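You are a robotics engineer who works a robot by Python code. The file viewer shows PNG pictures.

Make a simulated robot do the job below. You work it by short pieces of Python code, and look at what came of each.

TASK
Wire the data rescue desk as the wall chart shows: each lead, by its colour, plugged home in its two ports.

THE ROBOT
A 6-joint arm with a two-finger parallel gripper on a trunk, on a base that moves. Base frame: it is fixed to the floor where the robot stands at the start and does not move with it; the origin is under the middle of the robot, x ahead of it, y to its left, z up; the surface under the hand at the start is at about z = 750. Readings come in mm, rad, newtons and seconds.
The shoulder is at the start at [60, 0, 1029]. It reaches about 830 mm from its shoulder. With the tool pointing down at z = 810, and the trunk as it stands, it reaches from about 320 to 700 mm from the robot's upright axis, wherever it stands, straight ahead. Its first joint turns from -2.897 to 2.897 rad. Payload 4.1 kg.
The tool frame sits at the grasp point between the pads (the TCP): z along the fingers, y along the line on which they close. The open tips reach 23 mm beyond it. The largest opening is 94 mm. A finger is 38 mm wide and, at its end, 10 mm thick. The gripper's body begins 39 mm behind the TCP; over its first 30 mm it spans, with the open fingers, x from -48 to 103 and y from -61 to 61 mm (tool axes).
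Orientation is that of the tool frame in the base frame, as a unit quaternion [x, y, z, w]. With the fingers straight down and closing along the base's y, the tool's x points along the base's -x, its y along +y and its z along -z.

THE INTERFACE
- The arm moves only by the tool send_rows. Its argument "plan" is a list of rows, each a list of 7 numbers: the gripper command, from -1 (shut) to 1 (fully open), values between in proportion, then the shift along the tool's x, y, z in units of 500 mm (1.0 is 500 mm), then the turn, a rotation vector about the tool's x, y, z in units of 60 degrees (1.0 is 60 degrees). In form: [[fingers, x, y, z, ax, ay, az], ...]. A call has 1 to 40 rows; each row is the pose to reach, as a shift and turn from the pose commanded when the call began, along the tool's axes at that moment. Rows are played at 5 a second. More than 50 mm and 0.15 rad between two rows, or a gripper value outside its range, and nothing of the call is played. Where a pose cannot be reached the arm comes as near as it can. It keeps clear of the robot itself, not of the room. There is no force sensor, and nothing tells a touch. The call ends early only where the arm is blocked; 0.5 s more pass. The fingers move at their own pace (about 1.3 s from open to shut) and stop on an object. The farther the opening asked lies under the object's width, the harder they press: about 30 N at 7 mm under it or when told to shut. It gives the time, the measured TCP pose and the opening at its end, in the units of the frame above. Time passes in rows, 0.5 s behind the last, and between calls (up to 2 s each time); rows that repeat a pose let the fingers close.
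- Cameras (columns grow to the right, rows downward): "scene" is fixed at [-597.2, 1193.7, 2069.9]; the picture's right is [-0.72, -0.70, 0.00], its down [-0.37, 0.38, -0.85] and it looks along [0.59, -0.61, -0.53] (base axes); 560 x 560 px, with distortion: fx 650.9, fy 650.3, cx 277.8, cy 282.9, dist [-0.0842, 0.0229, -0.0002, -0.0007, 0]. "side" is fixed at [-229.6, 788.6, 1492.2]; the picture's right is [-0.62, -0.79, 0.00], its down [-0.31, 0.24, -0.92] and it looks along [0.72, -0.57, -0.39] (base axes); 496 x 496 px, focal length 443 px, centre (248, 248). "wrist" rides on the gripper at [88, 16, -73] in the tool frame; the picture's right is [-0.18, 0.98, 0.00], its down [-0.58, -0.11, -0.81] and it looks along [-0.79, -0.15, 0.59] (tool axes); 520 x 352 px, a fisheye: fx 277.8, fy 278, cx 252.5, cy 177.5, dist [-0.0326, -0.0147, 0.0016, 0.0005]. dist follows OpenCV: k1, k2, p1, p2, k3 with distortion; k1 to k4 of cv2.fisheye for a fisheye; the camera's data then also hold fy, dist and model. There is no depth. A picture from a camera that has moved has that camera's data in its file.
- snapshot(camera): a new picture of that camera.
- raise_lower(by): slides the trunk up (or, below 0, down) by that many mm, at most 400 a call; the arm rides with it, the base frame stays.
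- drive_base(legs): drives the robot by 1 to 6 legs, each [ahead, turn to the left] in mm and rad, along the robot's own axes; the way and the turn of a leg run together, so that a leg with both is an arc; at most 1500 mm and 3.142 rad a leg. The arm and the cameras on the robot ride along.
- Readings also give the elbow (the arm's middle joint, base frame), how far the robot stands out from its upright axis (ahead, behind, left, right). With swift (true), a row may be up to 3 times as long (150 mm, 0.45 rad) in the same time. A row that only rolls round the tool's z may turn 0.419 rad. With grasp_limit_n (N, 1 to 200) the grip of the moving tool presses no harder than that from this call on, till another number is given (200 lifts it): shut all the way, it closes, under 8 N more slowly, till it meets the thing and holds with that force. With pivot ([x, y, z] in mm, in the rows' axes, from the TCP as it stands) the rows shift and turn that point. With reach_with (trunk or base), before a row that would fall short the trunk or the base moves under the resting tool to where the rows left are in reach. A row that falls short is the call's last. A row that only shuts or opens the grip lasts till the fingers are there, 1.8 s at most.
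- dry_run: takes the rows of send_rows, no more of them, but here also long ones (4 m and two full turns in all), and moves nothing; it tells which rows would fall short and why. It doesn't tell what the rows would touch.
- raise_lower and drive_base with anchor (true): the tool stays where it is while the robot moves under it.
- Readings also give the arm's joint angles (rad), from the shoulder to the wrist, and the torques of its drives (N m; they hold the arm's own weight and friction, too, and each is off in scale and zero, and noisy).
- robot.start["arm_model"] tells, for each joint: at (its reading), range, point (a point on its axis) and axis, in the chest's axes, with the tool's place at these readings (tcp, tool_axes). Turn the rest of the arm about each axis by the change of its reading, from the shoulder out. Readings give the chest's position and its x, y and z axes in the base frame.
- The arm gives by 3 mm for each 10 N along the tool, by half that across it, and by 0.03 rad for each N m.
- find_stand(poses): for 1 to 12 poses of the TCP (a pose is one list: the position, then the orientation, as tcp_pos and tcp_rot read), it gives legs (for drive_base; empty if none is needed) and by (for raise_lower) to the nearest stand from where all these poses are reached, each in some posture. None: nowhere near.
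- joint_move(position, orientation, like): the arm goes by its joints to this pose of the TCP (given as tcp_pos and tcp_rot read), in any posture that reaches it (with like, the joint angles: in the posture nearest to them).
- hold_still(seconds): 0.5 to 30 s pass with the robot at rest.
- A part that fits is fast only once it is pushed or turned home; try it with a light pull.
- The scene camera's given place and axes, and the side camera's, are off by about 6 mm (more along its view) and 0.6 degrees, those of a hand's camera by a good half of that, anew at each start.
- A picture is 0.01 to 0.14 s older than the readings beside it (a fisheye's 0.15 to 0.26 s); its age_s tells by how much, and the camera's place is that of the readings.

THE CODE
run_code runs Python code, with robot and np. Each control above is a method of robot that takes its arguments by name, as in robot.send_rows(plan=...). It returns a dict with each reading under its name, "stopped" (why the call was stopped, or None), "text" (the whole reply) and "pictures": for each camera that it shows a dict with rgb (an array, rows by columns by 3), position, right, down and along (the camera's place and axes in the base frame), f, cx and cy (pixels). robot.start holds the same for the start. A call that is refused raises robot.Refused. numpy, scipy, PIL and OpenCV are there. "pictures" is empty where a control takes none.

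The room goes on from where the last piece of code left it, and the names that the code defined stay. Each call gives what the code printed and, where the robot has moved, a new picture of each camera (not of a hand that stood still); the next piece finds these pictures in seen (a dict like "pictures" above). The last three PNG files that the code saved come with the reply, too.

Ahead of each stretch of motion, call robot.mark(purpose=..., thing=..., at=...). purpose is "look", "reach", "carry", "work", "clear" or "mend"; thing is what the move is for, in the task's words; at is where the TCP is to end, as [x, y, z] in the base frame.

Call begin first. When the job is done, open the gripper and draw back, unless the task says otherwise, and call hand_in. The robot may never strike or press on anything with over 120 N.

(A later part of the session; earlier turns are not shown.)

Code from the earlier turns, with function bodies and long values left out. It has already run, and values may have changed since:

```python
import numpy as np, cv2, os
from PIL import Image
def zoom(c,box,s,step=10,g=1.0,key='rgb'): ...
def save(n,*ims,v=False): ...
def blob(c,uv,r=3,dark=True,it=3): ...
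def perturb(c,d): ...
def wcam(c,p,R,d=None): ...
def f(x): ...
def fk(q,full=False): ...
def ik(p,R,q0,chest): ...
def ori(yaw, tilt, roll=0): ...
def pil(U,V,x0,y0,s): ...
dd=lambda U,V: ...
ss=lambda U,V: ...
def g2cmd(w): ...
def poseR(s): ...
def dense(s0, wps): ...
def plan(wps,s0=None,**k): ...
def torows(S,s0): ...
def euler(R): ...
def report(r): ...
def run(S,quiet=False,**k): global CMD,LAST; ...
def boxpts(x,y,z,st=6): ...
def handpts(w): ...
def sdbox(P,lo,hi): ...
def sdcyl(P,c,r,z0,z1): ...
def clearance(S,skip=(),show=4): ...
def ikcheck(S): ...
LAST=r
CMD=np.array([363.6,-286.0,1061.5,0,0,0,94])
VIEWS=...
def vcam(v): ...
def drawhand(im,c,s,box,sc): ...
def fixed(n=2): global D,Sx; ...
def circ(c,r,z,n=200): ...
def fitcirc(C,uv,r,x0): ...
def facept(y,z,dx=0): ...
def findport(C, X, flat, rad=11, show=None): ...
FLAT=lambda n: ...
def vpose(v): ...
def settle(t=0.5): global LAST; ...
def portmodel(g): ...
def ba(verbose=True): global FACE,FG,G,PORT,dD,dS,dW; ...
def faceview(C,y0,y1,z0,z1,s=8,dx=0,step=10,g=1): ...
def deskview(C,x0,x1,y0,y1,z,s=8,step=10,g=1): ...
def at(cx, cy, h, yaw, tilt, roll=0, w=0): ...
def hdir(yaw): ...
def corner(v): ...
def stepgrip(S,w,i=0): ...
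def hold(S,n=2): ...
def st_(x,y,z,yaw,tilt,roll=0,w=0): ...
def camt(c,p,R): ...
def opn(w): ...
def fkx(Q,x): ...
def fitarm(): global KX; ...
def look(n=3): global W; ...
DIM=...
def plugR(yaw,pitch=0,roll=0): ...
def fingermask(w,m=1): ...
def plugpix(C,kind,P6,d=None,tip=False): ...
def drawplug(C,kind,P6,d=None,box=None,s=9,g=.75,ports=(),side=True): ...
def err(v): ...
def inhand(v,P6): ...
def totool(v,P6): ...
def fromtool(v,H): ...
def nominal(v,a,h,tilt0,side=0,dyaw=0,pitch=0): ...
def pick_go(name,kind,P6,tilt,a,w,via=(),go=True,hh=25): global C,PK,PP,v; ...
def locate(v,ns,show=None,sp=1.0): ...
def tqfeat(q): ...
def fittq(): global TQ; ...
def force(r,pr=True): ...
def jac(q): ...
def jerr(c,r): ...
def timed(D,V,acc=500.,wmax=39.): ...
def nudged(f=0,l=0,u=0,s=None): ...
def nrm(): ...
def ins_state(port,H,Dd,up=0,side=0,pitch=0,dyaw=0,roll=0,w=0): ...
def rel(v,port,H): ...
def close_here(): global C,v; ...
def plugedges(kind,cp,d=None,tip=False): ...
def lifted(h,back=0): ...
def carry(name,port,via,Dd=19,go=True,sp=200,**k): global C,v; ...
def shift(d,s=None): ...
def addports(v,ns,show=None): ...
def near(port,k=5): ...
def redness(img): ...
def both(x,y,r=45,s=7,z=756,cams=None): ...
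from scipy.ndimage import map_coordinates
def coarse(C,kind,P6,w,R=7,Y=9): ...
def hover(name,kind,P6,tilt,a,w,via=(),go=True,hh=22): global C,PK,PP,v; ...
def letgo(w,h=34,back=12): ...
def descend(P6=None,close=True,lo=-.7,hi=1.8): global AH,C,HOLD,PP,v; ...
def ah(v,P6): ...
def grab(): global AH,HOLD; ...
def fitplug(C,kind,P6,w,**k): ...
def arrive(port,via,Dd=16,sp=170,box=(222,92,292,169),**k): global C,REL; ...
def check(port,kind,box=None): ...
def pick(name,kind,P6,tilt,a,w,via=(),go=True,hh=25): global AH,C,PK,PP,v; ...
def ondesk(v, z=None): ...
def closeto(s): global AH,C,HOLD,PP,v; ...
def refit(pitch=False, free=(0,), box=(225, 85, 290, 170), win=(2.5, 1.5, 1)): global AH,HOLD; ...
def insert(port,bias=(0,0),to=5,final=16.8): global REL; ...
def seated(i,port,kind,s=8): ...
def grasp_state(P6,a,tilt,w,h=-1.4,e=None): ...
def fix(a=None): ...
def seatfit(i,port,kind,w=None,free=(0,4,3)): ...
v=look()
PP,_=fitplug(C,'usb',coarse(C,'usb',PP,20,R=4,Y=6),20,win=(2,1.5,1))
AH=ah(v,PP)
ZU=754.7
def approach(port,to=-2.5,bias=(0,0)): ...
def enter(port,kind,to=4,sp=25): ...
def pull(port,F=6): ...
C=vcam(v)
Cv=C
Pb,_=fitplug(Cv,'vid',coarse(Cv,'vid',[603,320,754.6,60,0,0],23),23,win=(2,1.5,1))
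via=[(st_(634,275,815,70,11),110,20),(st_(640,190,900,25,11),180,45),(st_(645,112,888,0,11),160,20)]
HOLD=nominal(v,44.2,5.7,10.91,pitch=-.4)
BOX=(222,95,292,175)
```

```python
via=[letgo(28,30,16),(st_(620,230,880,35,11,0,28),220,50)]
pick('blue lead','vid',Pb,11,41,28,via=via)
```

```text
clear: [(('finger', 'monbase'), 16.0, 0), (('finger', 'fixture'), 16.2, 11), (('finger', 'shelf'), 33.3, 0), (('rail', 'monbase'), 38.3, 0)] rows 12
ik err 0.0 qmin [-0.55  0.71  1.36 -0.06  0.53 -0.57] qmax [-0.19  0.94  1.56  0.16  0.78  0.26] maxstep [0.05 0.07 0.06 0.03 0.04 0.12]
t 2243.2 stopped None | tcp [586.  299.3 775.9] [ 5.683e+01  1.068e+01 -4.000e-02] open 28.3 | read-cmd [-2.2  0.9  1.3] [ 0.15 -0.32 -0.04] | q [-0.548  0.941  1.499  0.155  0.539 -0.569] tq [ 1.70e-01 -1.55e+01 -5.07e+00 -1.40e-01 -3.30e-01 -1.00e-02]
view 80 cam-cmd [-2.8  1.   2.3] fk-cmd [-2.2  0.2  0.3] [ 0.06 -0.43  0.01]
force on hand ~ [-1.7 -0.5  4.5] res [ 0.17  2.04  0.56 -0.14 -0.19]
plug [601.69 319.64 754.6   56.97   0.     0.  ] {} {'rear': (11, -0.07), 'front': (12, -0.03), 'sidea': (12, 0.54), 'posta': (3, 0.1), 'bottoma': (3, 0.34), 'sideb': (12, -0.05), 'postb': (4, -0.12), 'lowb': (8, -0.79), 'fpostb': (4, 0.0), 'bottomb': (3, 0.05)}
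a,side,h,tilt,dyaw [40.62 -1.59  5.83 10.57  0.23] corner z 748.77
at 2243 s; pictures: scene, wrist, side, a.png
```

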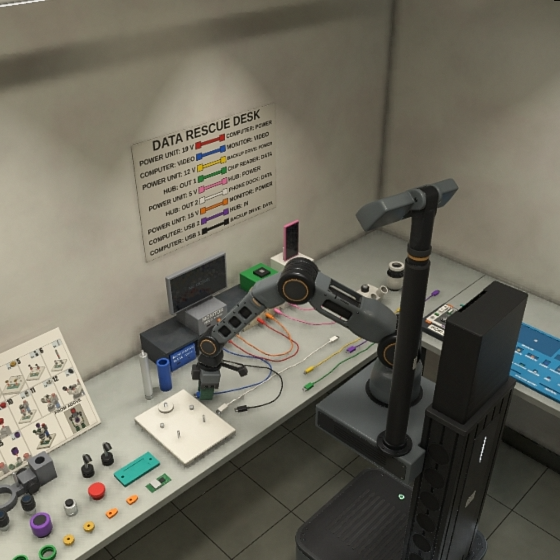

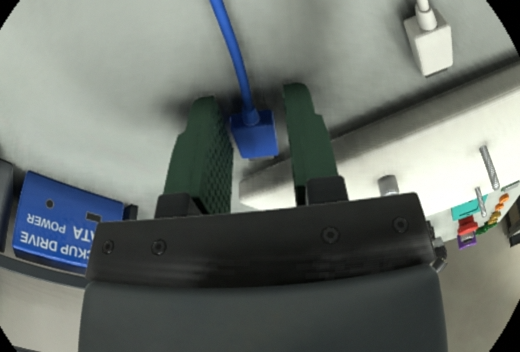

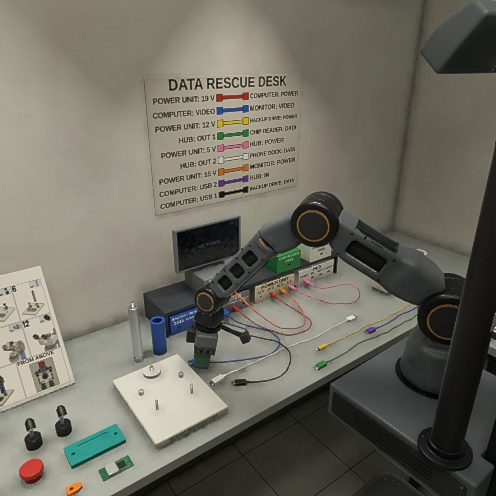

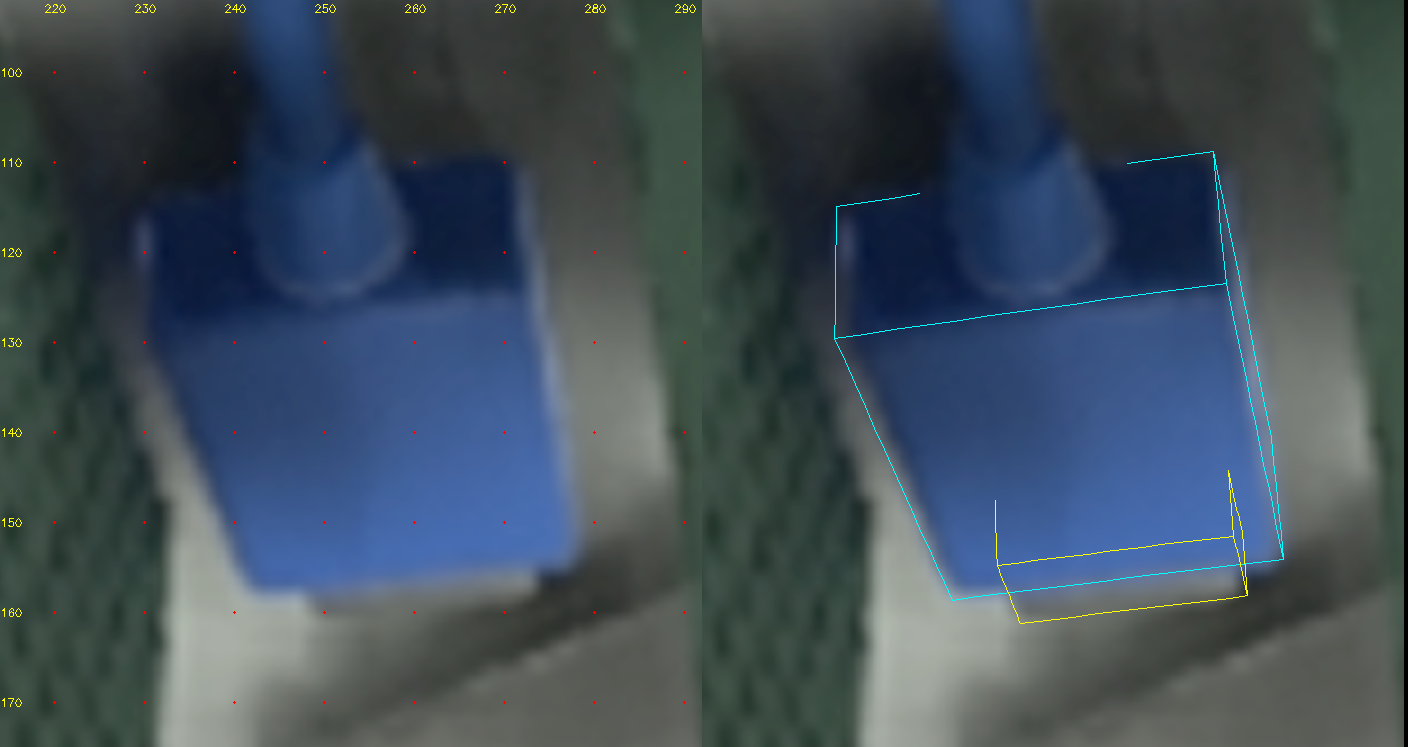

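```python
ondesk(v); C=vcam(v); PP,_=fitplug(C,'vid',PP+np.r_[2.3*hdir(PP[3]),0,0,0],28,win=(2,1.5,1)); ah(v,PP)
closeto(CMD.copy())
```

```text
dz 1.38
plug [603.  321.1 754.6  56.7   0.    0. ] {} {'rear': (11, -0.08), 'front': (11, -0.17), 'sidea': (12, 0.24), 'posta': (3, -0.03), 'bottoma': (3, 0.54), 'sideb': (12, 0.04), 'postb': (4, -0.0), 'lowb': (9, -0.65), 'fpostb': (4, 0.19), 'bottomb': (3, -0.28)}
a,side,h,tilt,dyaw [ 4.256e+01 -1.900e+00  4.450e+00  1.057e+01 -4.000e-02] corner z 750.15
t 2244.4 stopped None | tcp [586.3 299.  776.3] [5.674e+01 1.109e+01 1.000e-02] open 18.9 | read-cmd [-1.9  0.6  1.7] [0.05 0.09 0.01] | q [-0.548  0.937  1.506  0.164  0.529 -0.578] tq [  1.16 -14.94  -4.84  -0.33  -0.47  -0.06]
view 81 cam-cmd [-3.7  1.1  1.4] fk-cmd [-2.5  0.7  0.9] [ 0.12  0.03 -0.02]
force on hand ~ [-3.1  0.8  5.9] res [ 1.16  2.56  0.79 -0.33 -0.32]
dz 0.87
a,side,h,tilt,dyaw [42.13 -2.42  4.45 11.03 -0.1 ] corner z 750.15
refit da 4.5 g 1.45 -> a 46.63 h 4.45 tilt 11.03
at 2244 s; pictures: scene, wrist, side, a.png
```

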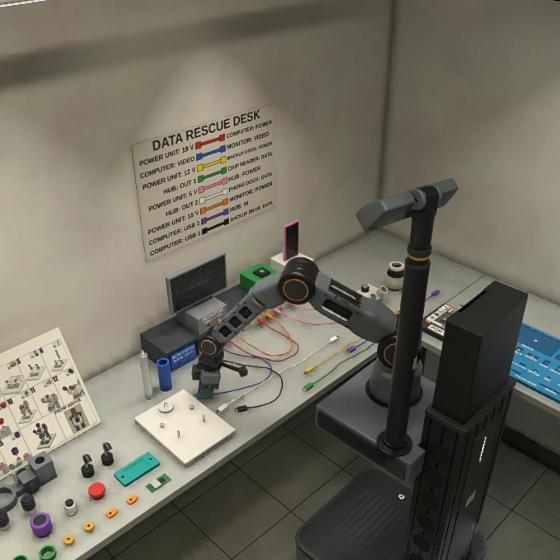

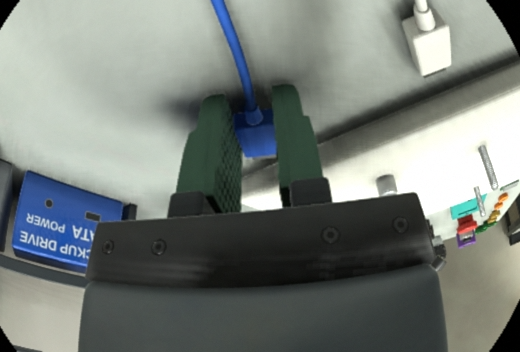

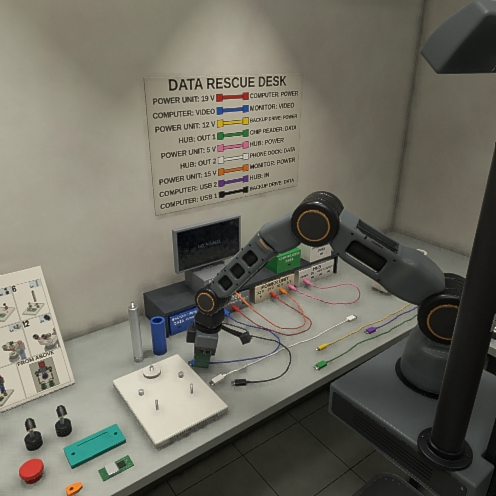

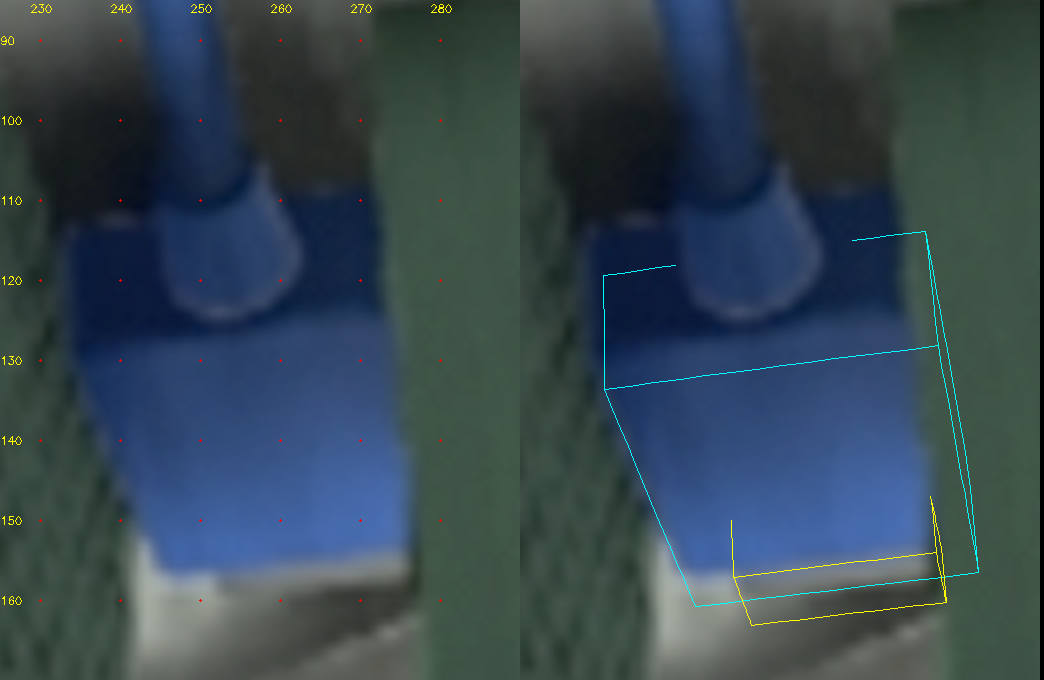

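```python
def refit(pitch=False,free=(0,),box=(222,85,292,172),R=4):
    global HOLD,AH
    kind=PK['kind']; best=[]; img=np.sqrt(np.clip(cv2.GaussianBlur(C['rgbf'],(0,0),.6),0,None)+4); M=fingermask(LAST['opening'])
    sm=lambda A:np.stack([map_coordinates(img[...,c],[A[:,1],A[:,0]],order=3) for c in range(3)],-1)
    for da in np.arange(-R,R+.01,.1):
        E=dict(plugpix(C,kind,fromtool(v,nominal(v,AH[0]+da,AH[2],AH[3])),DIM[kind])); sc=0
        for nm in (('front',) if kind=='bar' else ('front','rear')):
            e=E[nm]; U=e[1:-1]; T=e[2:]-e[:-2]; T/=np.linalg.norm(T,axis=1,keepdims=True); N=np.c_[-T[:,1],T[:,0]]
            ij=np.round(U).astype(int); ok=M[ij[:,1],ij[:,0]]==0
            sc+=np.sqrt(np.linalg.norm(sm(U+.5*N)-sm(U-.5*N),axis=1)[ok].mean()) if ok.any() else 0
        best.append((sc,da))
    g,da=max(best); AH[0]+=da; HOLD=nominal(v,AH[0],AH[2],AH[3]); print('refit da',round(da,1),'g',round(g,2),'-> a',AH[0].round(2),'h',AH[2].round(2),'tilt',AH[3].round(2))
    save('a.png',drawplug(C,kind,fromtool(v,HOLD),s=8,box=box))
AH[0]=42.1; refit(); assert 41<AH[0]<43.5
via=[(st_(584,290,815,54,11),110,20),(st_(620,215,892,22,11),180,45),(st_(648,152,887,0,11),160,20)]
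BOX=(218,95,292,175); arrive('M_VID',via,sp=120,box=BOX,pitch=.4)
```

```text
refit da 0.8 g 2.2 -> a 42.9 h 4.45 tilt 11.03
clear: [(('finger', 'table'), 5.8, 0), (('finger', 'fixture'), 23.3, 0), (('finger', 'monbase'), 23.6, 12), (('finger', 'shelf'), 30.8, 12)] rows 13
ik err 0.0 qmin [-0.55  0.68  1.33 -0.09  0.54 -0.56] qmax [-0.27  0.92  1.6   0.16  0.78  0.37] maxstep [0.04 0.06 0.08 0.04 0.03 0.13]
t 2248.0 stopped None | tcp [694.9 147.9 875.7] [-1.51 11.37 -0.08] open 18.9 | read-cmd [-1.   0.8  0.7] [ 0.07 -0.07 -0.08] | q [-0.271  0.843  1.326 -0.084  0.785  0.353] tq [  0.1  -18.31  -6.95  -0.23  -0.16  -0.07]
view 82 cam-cmd [-0.4  0.8  1.4] fk-cmd [0.7 1.  0.5] [-0.04 -0.1  -0.08]
M_PWR x | C_VID x | C_USBa x | C_PWR x | BD_PWR [-0.03  1.09] | C_USBb [1.37 1.1 ] | BD_DATA [-0.43  1.16] | PU1 [1.63 1.11] | 
located: dp [-1.01 -0.42  0.01] dr [0. 0. 0.] res px [-0.0, 0.0, -0.1, 0.0, 0.1, -0.0, 0.1, -0.0]
tip rel. port: along -7.41 left 0.5 up 0.55 | yaw -0.04 pitch 0.3 roll -0.08
force on hand ~ [ 0.3  0.2 -0.7] res [ 0.1  -0.39 -0.08  0.02  0.02]
at 2248 s; pictures: scene, wrist, side, a.png, b.png
```

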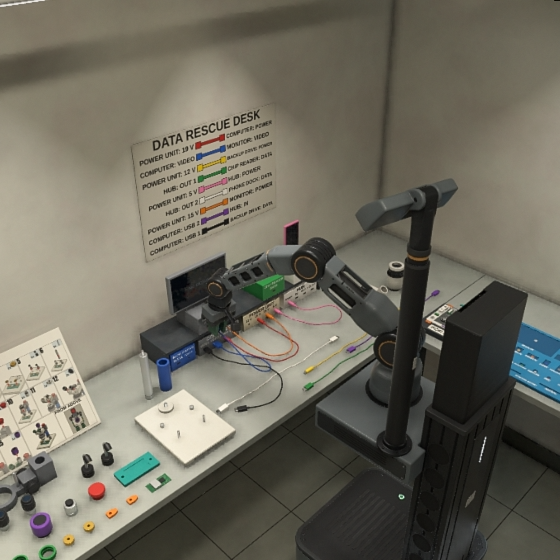

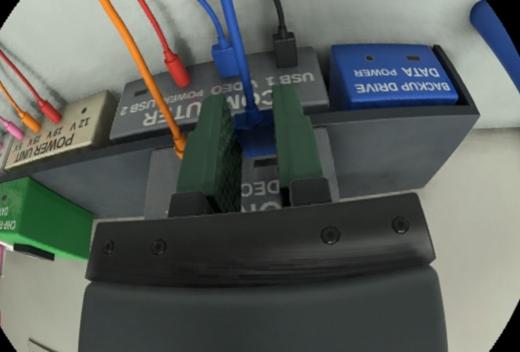

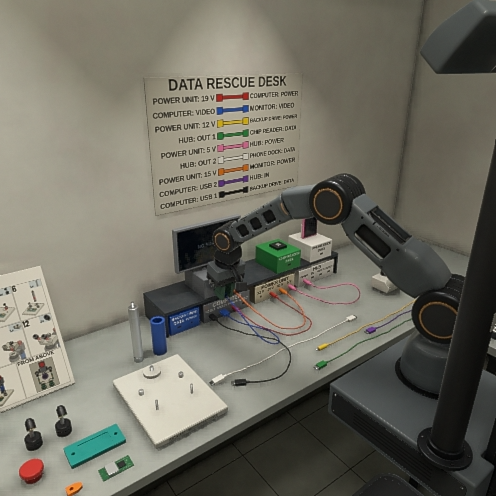

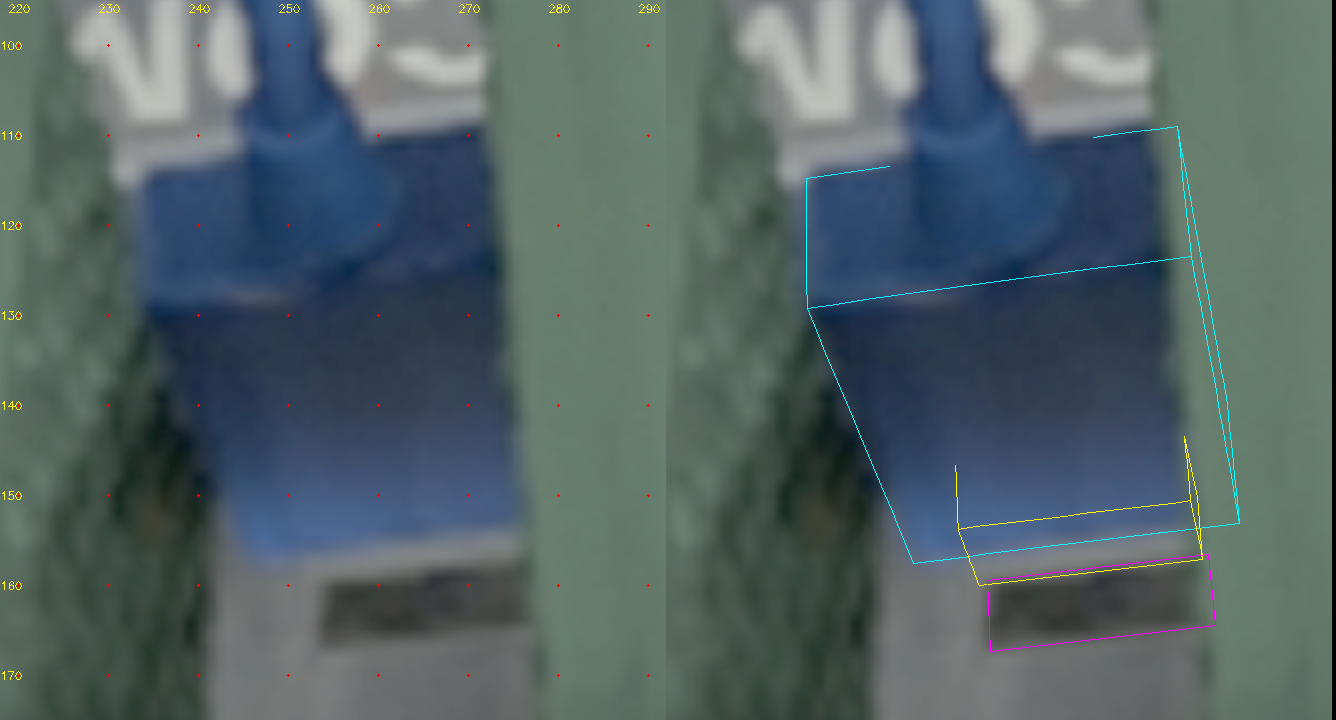

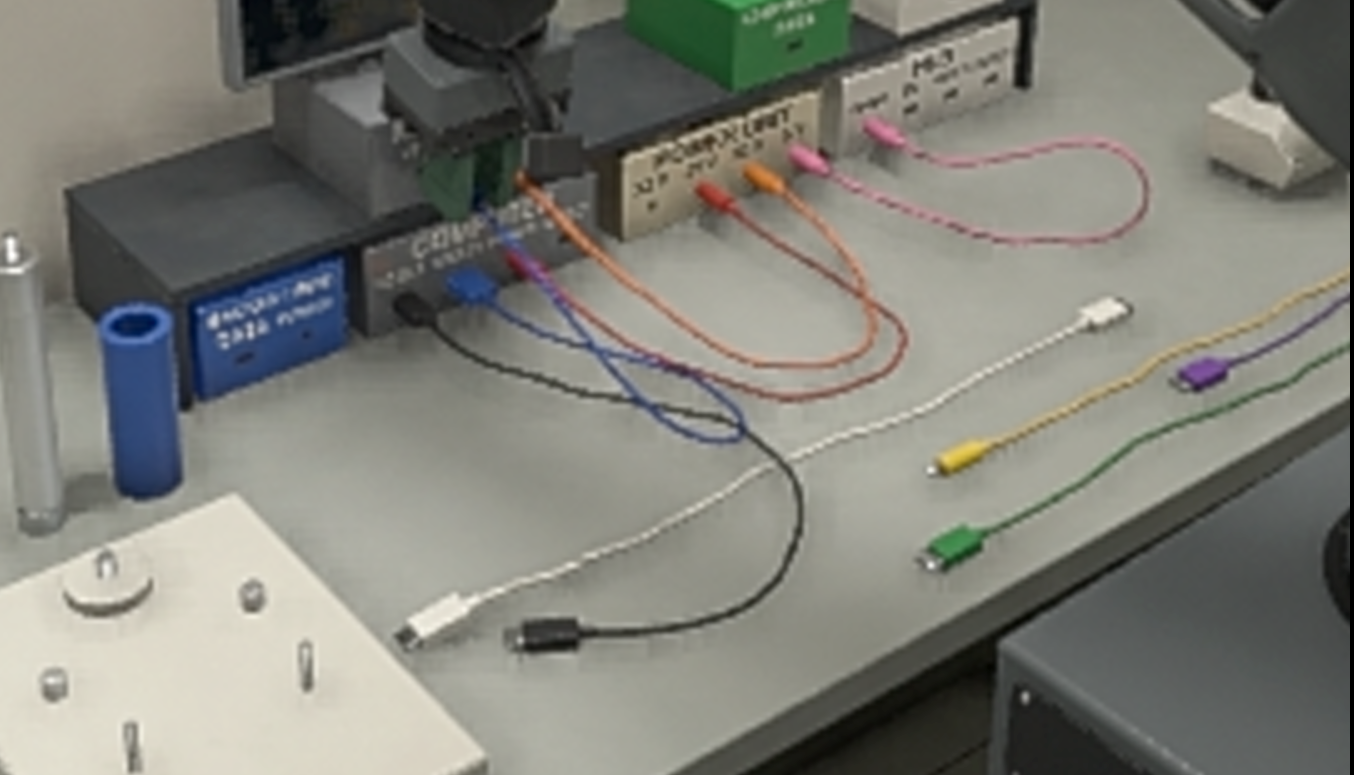

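```python
insert('M_VID',bias=(-.15,0),to=4.5,final=16.8)
fixed(4); save('b.png',*both(480,270,60,5.5)); save('c.png',seated(len(VIEWS)-1,'M_PWR','bar',9))
```

```text
t 2249.6 stopped None | tcp [705.9 146.3 877.5] [-1.39 11.02 -0.1 ] open 18.9 | read-cmd [-1.9  0.1  3.1] [ 0.18 -0.41 -0.1 ] | q [-0.264  0.876  1.264 -0.077  0.819  0.337] tq [ 1.160e+00 -1.853e+01 -8.160e+00 -4.500e-01 -8.300e-01 -1.000e-02]
view 83 cam-cmd [-1.7  0.9  0.9] fk-cmd [-1.2  1.   1. ] [ 0.1  -0.44 -0.1 ]
M_PWR x | C_VID x | C_USBa x | C_PWR x | BD_PWR [0.3  0.09] | C_USBb [1.07 0.41] | BD_DATA [0.1  0.12] | PU1 [1.17 0.45] | 
located: dp [-0.47 -0.49  0.31] dr [ 0.01  0.   -0.02] res px [-0.0, 0.1, -0.1, -0.0, 0.1, 0.0, 0.0, -0.1]
tip rel. port: along 3.02 left -0.15 up 0.53 | yaw 0.09 pitch -0.04 roll -0.08
force on hand ~ [-4.4  0.7  0.5] res [ 1.16 -0.26 -1.2  -0.2  -0.66]
t 2251.1 stopped None | tcp [713.2 146.4 874.8] [-1.5  10.56 -0.09] open 18.9 | read-cmd [-6.9  0.6  0.4] [ 0.07 -0.88 -0.09] | q [-0.258  0.909  1.204 -0.07   0.855  0.326] tq [  3.6  -19.76 -11.36  -1.11  -2.78  -0.03]
view 84 cam-cmd [-6.7  2.5  1. ] fk-cmd [-5.2  0.5  0.1] [ 0.04 -1.01 -0.1 ]
M_PWR x | C_VID x | C_USBa x | C_PWR x | BD_PWR [-1.52  1.21] | C_USBb [1.59 1.29] | BD_DATA [-2.33  1.34] | PU1 [2.53 1.13] | 
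located: dp [-2.01  0.42  1.36] dr [-0.    0.    0.01] res px [-0.0, 0.0, -0.1, -0.0, 0.1, -0.1, 0.0, 0.1]
tip rel. port: along 9.63 left 0.06 up 0.33 | yaw 0.04 pitch -0.61 roll -0.1
force on hand ~ [-16.8   1.9   2. ] res [ 3.6  -1.16 -4.34 -0.86 -2.62]
t 2252.3 stopped None | tcp [712.9 147.4 875.4] [-1.38 11.48  0.02] open 18.9 | read-cmd [1.2 1.4 1. ] [0.19 0.04 0.02] | q [-0.262  0.89   1.239 -0.077  0.82   0.333] tq [  0.63 -17.89  -5.82  -0.3    0.88   0.08]
view 85 cam-cmd [0.4 1.3 1.7] fk-cmd [0.7 1.5 1. ] [0.21 0.11 0.02]
M_PWR x | C_VID x | C_USBa x | C_PWR x | BD_PWR [ 0.86 -0.09] | C_USBb [1.07 0.6 ] | BD_DATA [ 0.83 -0.13] | PU1 [1.26 0.69] | 
located: dp [-0.12 -0.8  -0.1 ] dr [ 0.03 -0.   -0.05] res px [-0.0, 0.1, -0.1, -0.2, 0.0, 0.1, -0.0, -0.1]
tip rel. port: along 9.44 left 0.15 up 0.46 | yaw 0.16 pitch 0.51 roll 0.05
force on hand ~ [ 5.3  2.3 -1. ] res [ 0.63  0.54  1.2  -0.05  1.07]
HOME
at 2252 s; pictures: scene, wrist, side, a.png, b.png, c.png
```

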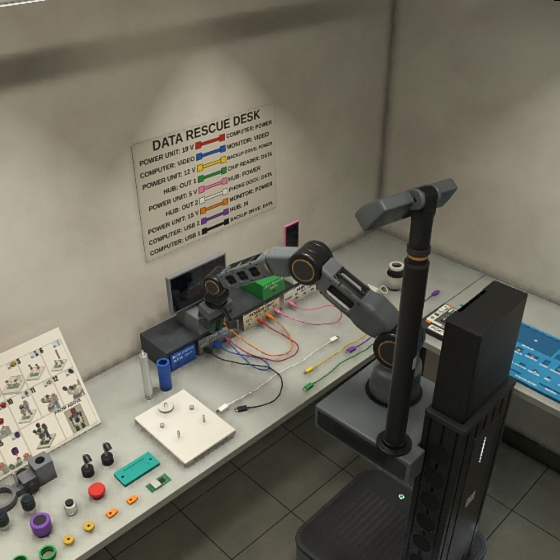

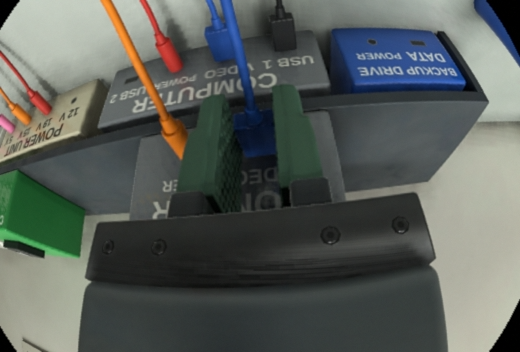

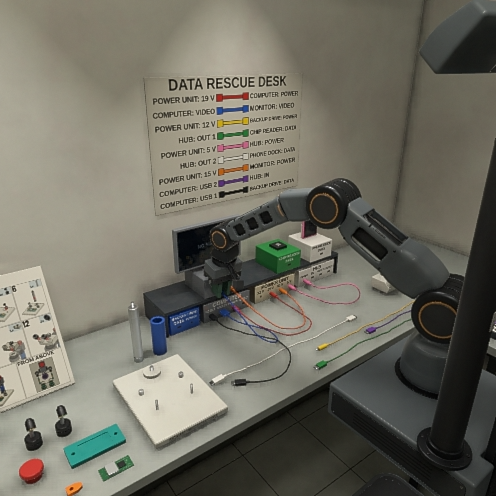

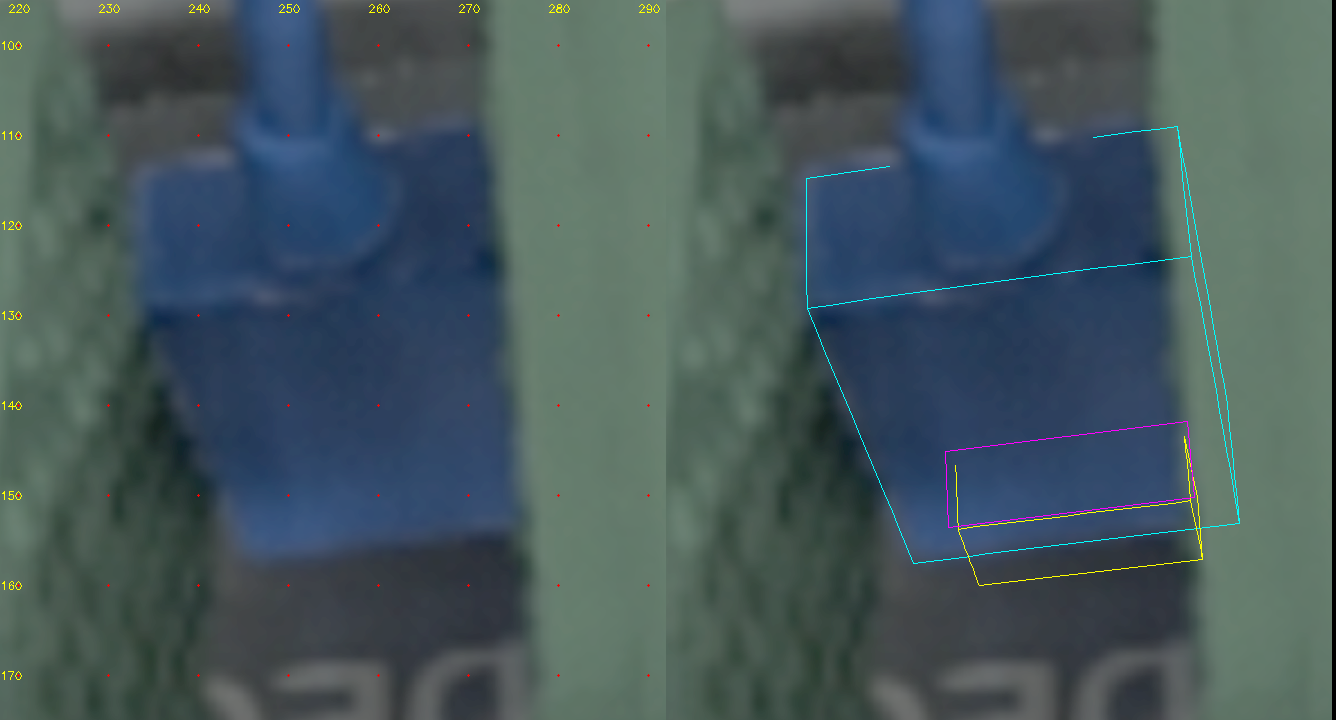

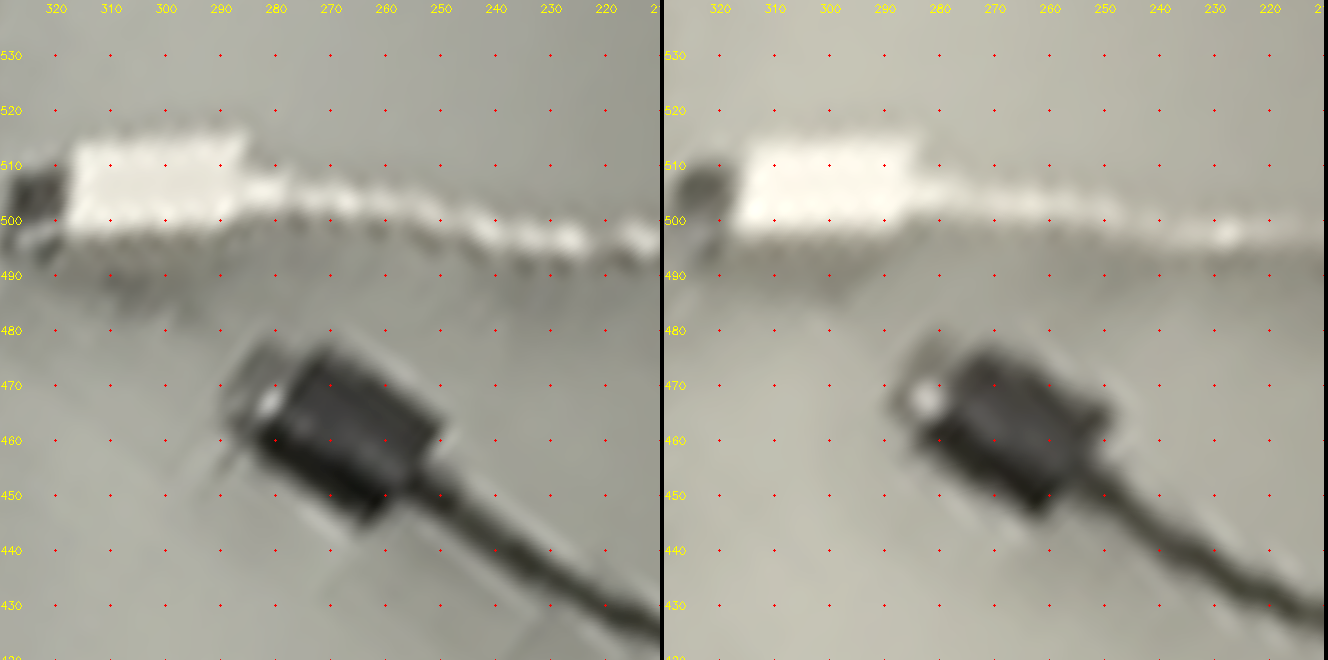

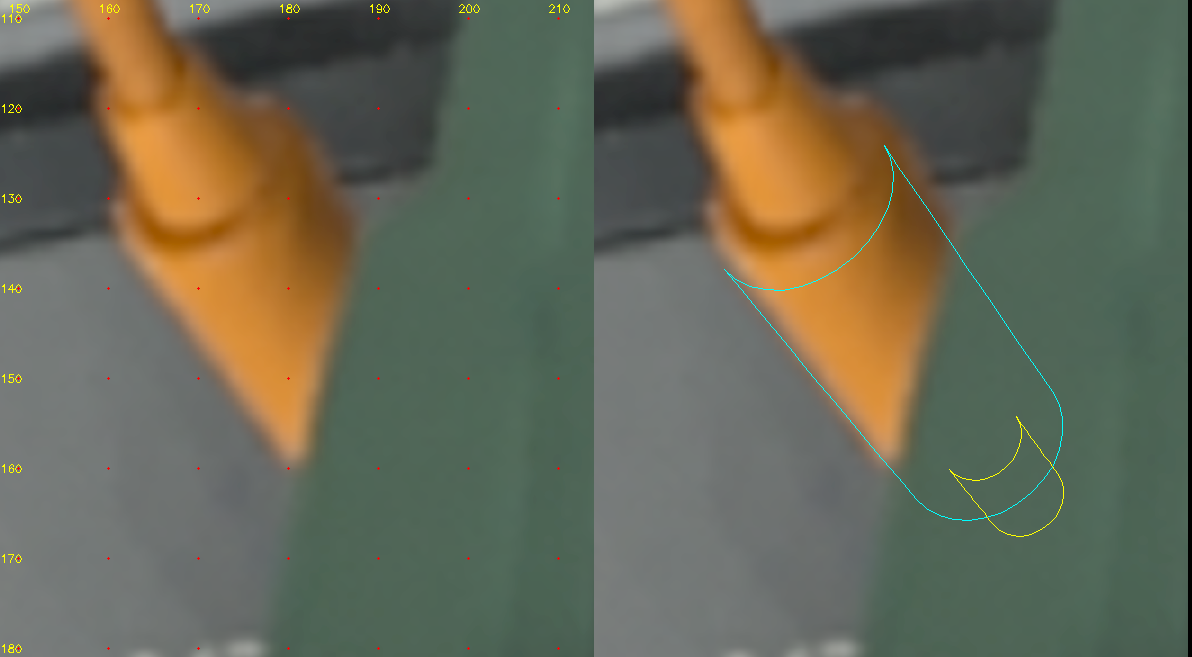

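```python
w1=letgo(26,40,14); T=st_(668,190,935,14,11,0,26)
S=stepgrip(plan([w1,(T,160,0)]),26); clearance(S); ikcheck(S); robot.mark(purpose='reach',thing='black lead',at=[455,255,776]); run(S,quiet=True); settle(); v=look(5)
locate(v,['BD_PWR','BD_DATA','C_USBb','PU1']); i=len(VIEWS)-1
save('a.png',seated(i,'M_PWR','bar',9)); save('b.png',seated(i,'M_VID','vid',9))
seatfit(i,'M_PWR','bar',free=(0,2,4)); seatfit(i,'M_VID','vid',free=(0,2,4)); seatfit(i,'C_PWR','bar',free=(0,2,4))
```

```text
clear: [(('finger', 'monbase'), 10.6, 0), (('finger', 'shelf'), 33.2, 0), (('rail', 'monbase'), 36.5, 0), (('bulge', 'monbase'), 43.6, 0)] rows 6
ik err 0.0 qmin [-0.34  0.71  1.25 -0.08  0.83  0.11] qmax [-0.26  0.87  1.38 -0.02  0.86  0.33] maxstep [0.03 0.05 0.04 0.02 0.02 0.09]
t 2255.2 stopped None | tcp [665.8 189.5 934.2] [13.84 11.32 -0.1 ] open 26.1 | read-cmd [-2.2 -0.5 -0.8] [-0.16  0.32 -0.1 ] | q [-0.344  0.698  1.393 -0.03   0.855  0.119] tq [  0.12 -16.62  -7.83  -0.2   -0.15   0.06]
view 86 cam-cmd [-1.4  1.5 -0.7] fk-cmd [-1.   0.2 -0.6] [-0.13  0.26 -0.17]
BD_PWR [-0.07  0.68] | BD_DATA [-0.35  0.76] | C_USBb [1.35 1.53] | PU1 [1.5 1.7] | 
located: dp [-0.93 -0.17  0.14] dr [ 0.03  0.   -0.03] res px [-0.0, 0.2, 0.1, 0.1, -0.2, -0.1, 0.1, -0.2]
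plug [738.89 104.93 853.87  -1.57   3.63   0.  ] {} {'sidea': (12, 0.24), 'sideb': (12, -0.17), 'front': (14, -0.02)}
    86 M_PWR gap 0.67 dz 0.44 yaw 0.0 pitch 3.6
plug [739.35 145.9  854.66  -1.57   0.91   0.  ] {} {'rear': (12, -0.12), 'front': (5, -0.11), 'sidea': (12, 0.04), 'posta': (4, -0.09), 'bottoma': (3, 0.23), 'postb': (1, -0.18), 'lowb': (3, 0.62), 'bottomb': (3, -0.19)}
    86 M_VID gap 1.33 dz 1.22 yaw 0.0 pitch 0.9
plug [ 7.3858e+02  8.4780e+01  7.7216e+02 -1.5700e+00  3.3000e-01  0.0000e+00] {} {'sidea': (12, 0.07), 'sideb': (12, -0.08), 'front': (14, -0.01)}
    86 C_PWR gap 0.32 dz 0.85 yaw 0.0 pitch 0.3
at 2255 s; pictures: scene, wrist, side, a.png, b.png
```

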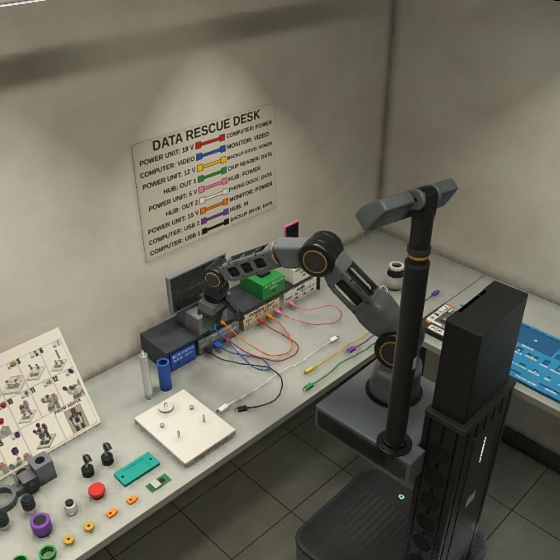

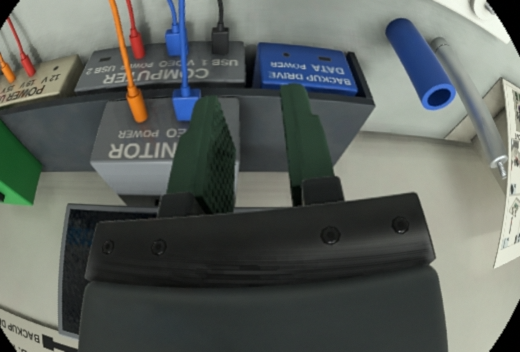

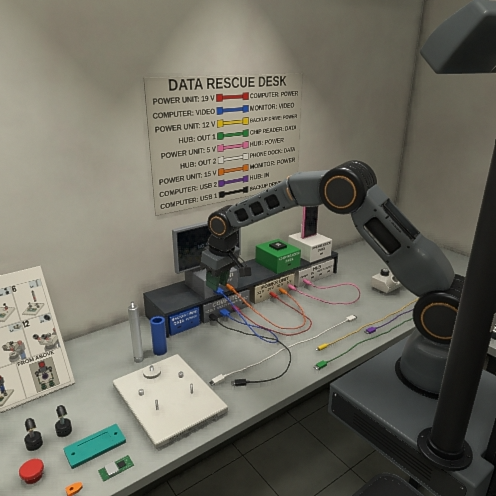

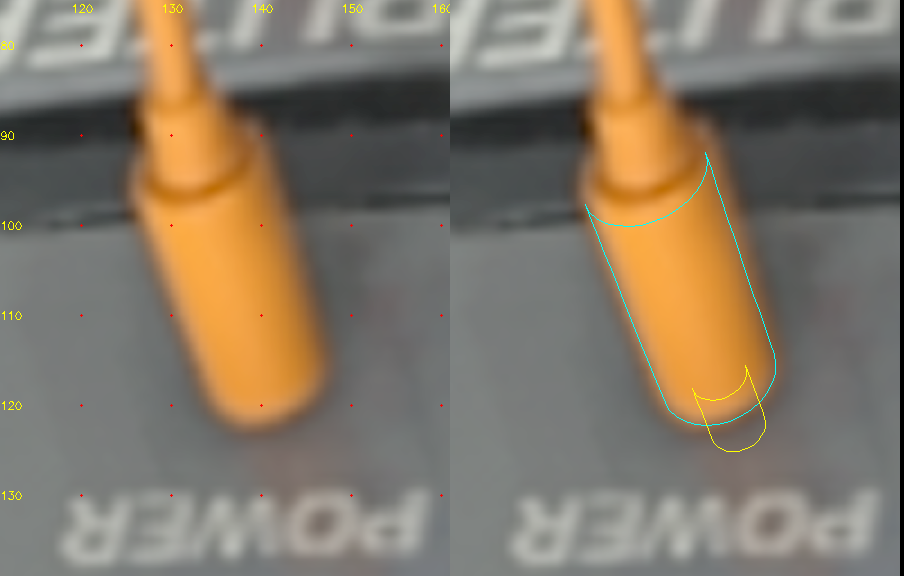

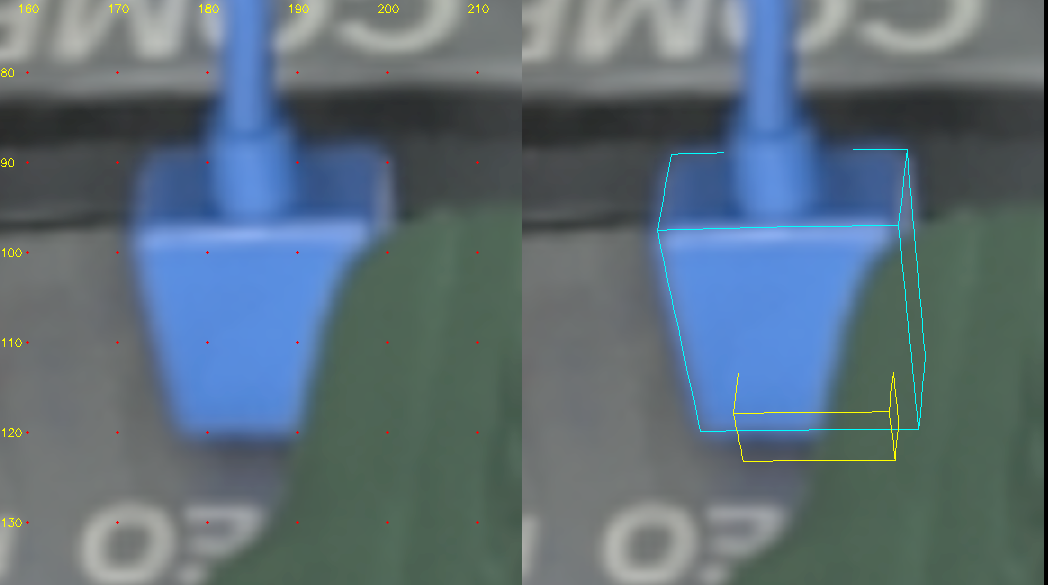

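```python
via=[(st_(540,240,870,45,12,0,26),220,50)]
pick('black lead','usb',[467.5,277.5,ZU,56,0,0],12,41,26,via=via)
ondesk(v); C=vcam(v); PP,_=fitplug(C,'usb',PP,26,win=(3,1.5,1)); AH=ah(v,PP); save('a.png',drawplug(C,'usb',PP,s=9))
```

```text
clear: [(('finger', 'monbase'), 56.7, 0), (('finger', 'fixture'), 59.8, 10), (('rail', 'fixture'), 64.9, 10), (('bulge', 'fixture'), 74.3, 10)] rows 11
ik err 0.0 qmin [-0.63  0.56  1.41 -0.02  0.18 -0.74] qmax [-0.34  0.69  2.11  0.4   0.84  0.09] maxstep [0.04 0.04 0.12 0.08 0.09 0.12]
t 2258.2 stopped None | tcp [451.  253.8 776.3] [56.11 12.06 -0.06] open 26.1 | read-cmd [-1.3 -1.2  1.5] [ 0.11  0.06 -0.06] | q [-0.634  0.67   2.103  0.386  0.183 -0.719] tq [ 2.200e-01 -1.341e+01 -4.040e+00 -1.400e-01 -2.300e-01  1.000e-02]
view 87 cam-cmd [-2.7  0.1  1.4] fk-cmd [-2.  -0.6  1.6] [ 0.13 -0.06 -0.21]
force on hand ~ [-0.8  0.   0.2] res [ 0.22 -0.05 -0.37 -0.06 -0.09]
plug [468.93 278.39 754.7   59.47   0.     0.  ] {} {'rear': (12, -0.04), 'front': (12, 0.19), 'sidea': (12, -0.1), 'posta': (4, 0.19), 'bottoma': (3, -0.13), 'sideb': (12, 0.13), 'postb': (4, -0.07), 'lowb': (8, 0.28), 'fpostb': (4, -0.3), 'bottomb': (3, 0.17)}
a,side,h,tilt,dyaw [44.14 -1.98  4.65 11.94  3.34] corner z 750.05
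dz 0.1
plug [469.02 278.47 754.7   59.49   0.     0.  ] {} {'rear': (12, -0.05), 'front': (12, 0.19), 'sidea': (12, -0.1), 'posta': (4, 0.2), 'bottoma': (3, -0.1), 'sideb': (12, 0.14), 'postb': (4, -0.05), 'lowb': (7, 0.22), 'fpostb': (4, -0.31), 'bottomb': (3, 0.15)}
a,side,h,tilt,dyaw [44.26 -2.01  4.55 11.94  3.35] corner z 750.15
at 2258 s; pictures: scene, wrist, side, a.png
```

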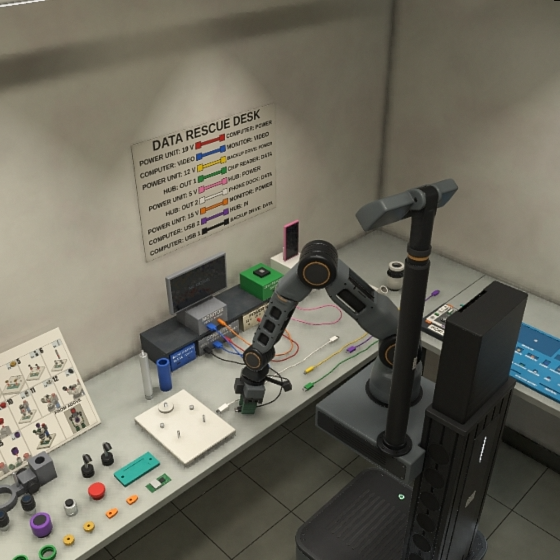

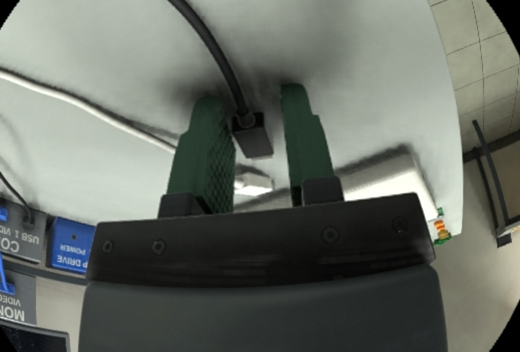

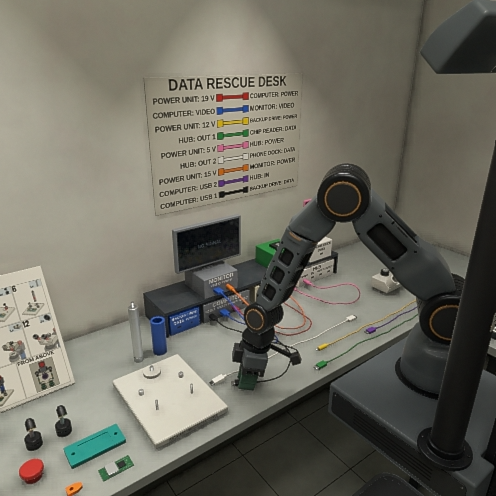

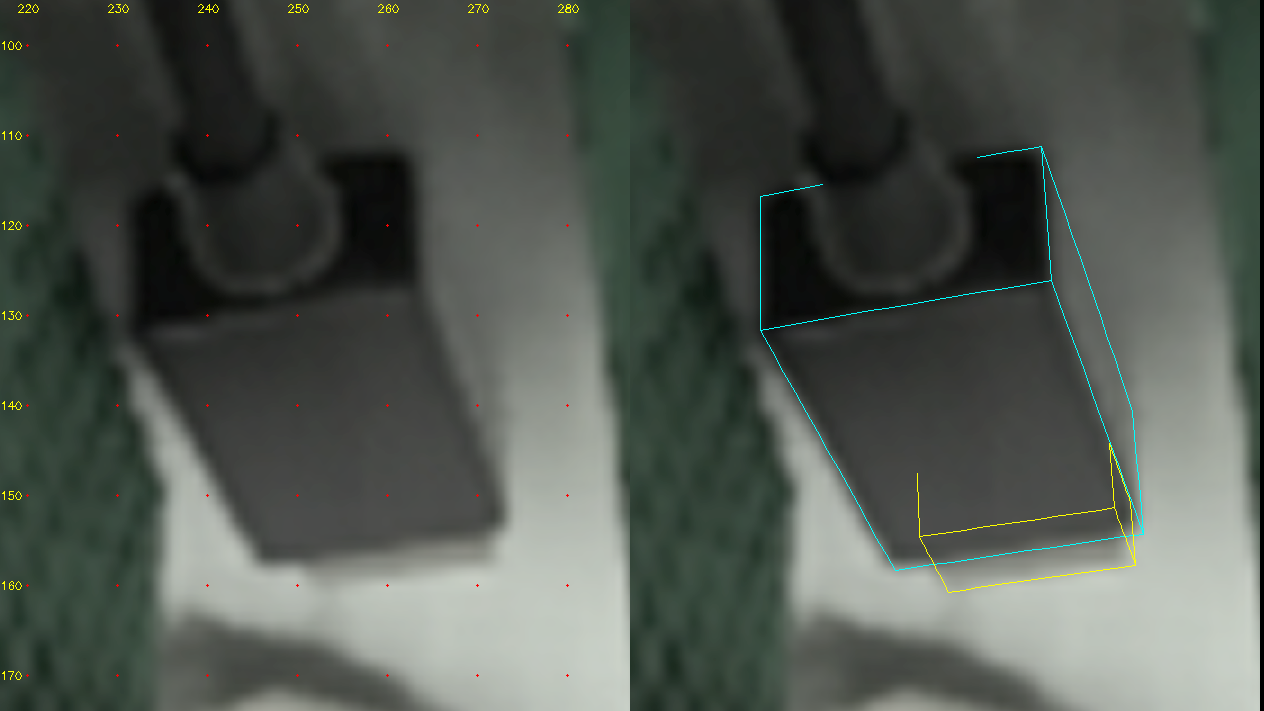

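```python
s=fix(41.5); s[2]-=.4; closeto(s); Image.open('a.png').save('c.png'); assert 39.5<AH[0]<44
via=[(st_(460,262,818,57,12),110,20),(st_(570,285,835,22,12),170,45),(st_(650,277,806,1,12),150,20)]
BOX=(218,95,292,175); arrive('BD_DATA',via,sp=120,box=BOX,pitch=.4)
```

```text
t 2259.6 stopped None | tcp [456.4 255.4 776.6] [ 5.900e+01  1.197e+01 -5.000e-02] open 15.1 | read-cmd [-0.4  0.2  2.2] [-0.35 -0.03 -0.05] | q [-0.625  0.679  2.082  0.412  0.204 -0.805] tq [  0.21 -13.56  -3.88  -0.14  -0.12   0.  ]
view 88 cam-cmd [-2.1  0.9  1.5] fk-cmd [-1.9  0.8  1.9] [-0.13 -0.11 -0.16]
force on hand ~ [-0.3  0.4 -0.2] res [ 0.21 -0.04 -0.14 -0.08  0.01]
dz 0.26
a,side,h,tilt,dyaw [40.37 -0.51  4.55 11.89  0.27] corner z 750.15
refit da 0.3 g 2.6 -> a 40.67 h 4.55 tilt 11.89
clear: [(('finger', 'table'), 5.0, 0), (('bulge', 'shelf'), 18.2, 13), (('rail', 'bluetube'), 18.8, 11), (('finger', 'lower'), 19.4, 13)] rows 14
ik err 0.0 qmin [-0.62  0.59  0.97 -0.16  0.22 -0.79] qmax [-0.47  1.17  2.08  0.39  0.81  0.62] maxstep [0.02 0.08 0.13 0.1  0.06 0.2 ]
t 2263.3 stopped None | tcp [700.5 274.8 792.9] [-1.48 12.51  0.16] open 15.1 | read-cmd [-0.8 -0.2 -0.1] [0.09 0.22 0.16] | q [-0.475  1.162  0.984 -0.143  0.806  0.588] tq [ 2.300e-01 -2.031e+01 -7.090e+00 -2.400e-01 -1.700e-01 -2.000e-02]
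view 89 cam-cmd [-0.6 -0.1 -0.4] fk-cmd [-0.3  1.1  0.2] [0.23 0.26 0.11]
BD_PWR x | C_USBa x | C_VID x | M_VID x | M_PWR x | C_PWR x | C_USBb x | 
tip rel. port: along -7.2 left 1.3 up 0.46 | yaw 0.23 pitch 0.66 roll 0.11
force on hand ~ [ 0.1  0.2 -0.5] res [ 0.23 -0.3  -0.1   0.08  0.01]
at 2263 s; pictures: scene, wrist, side, c.png, a.png, b.png
```

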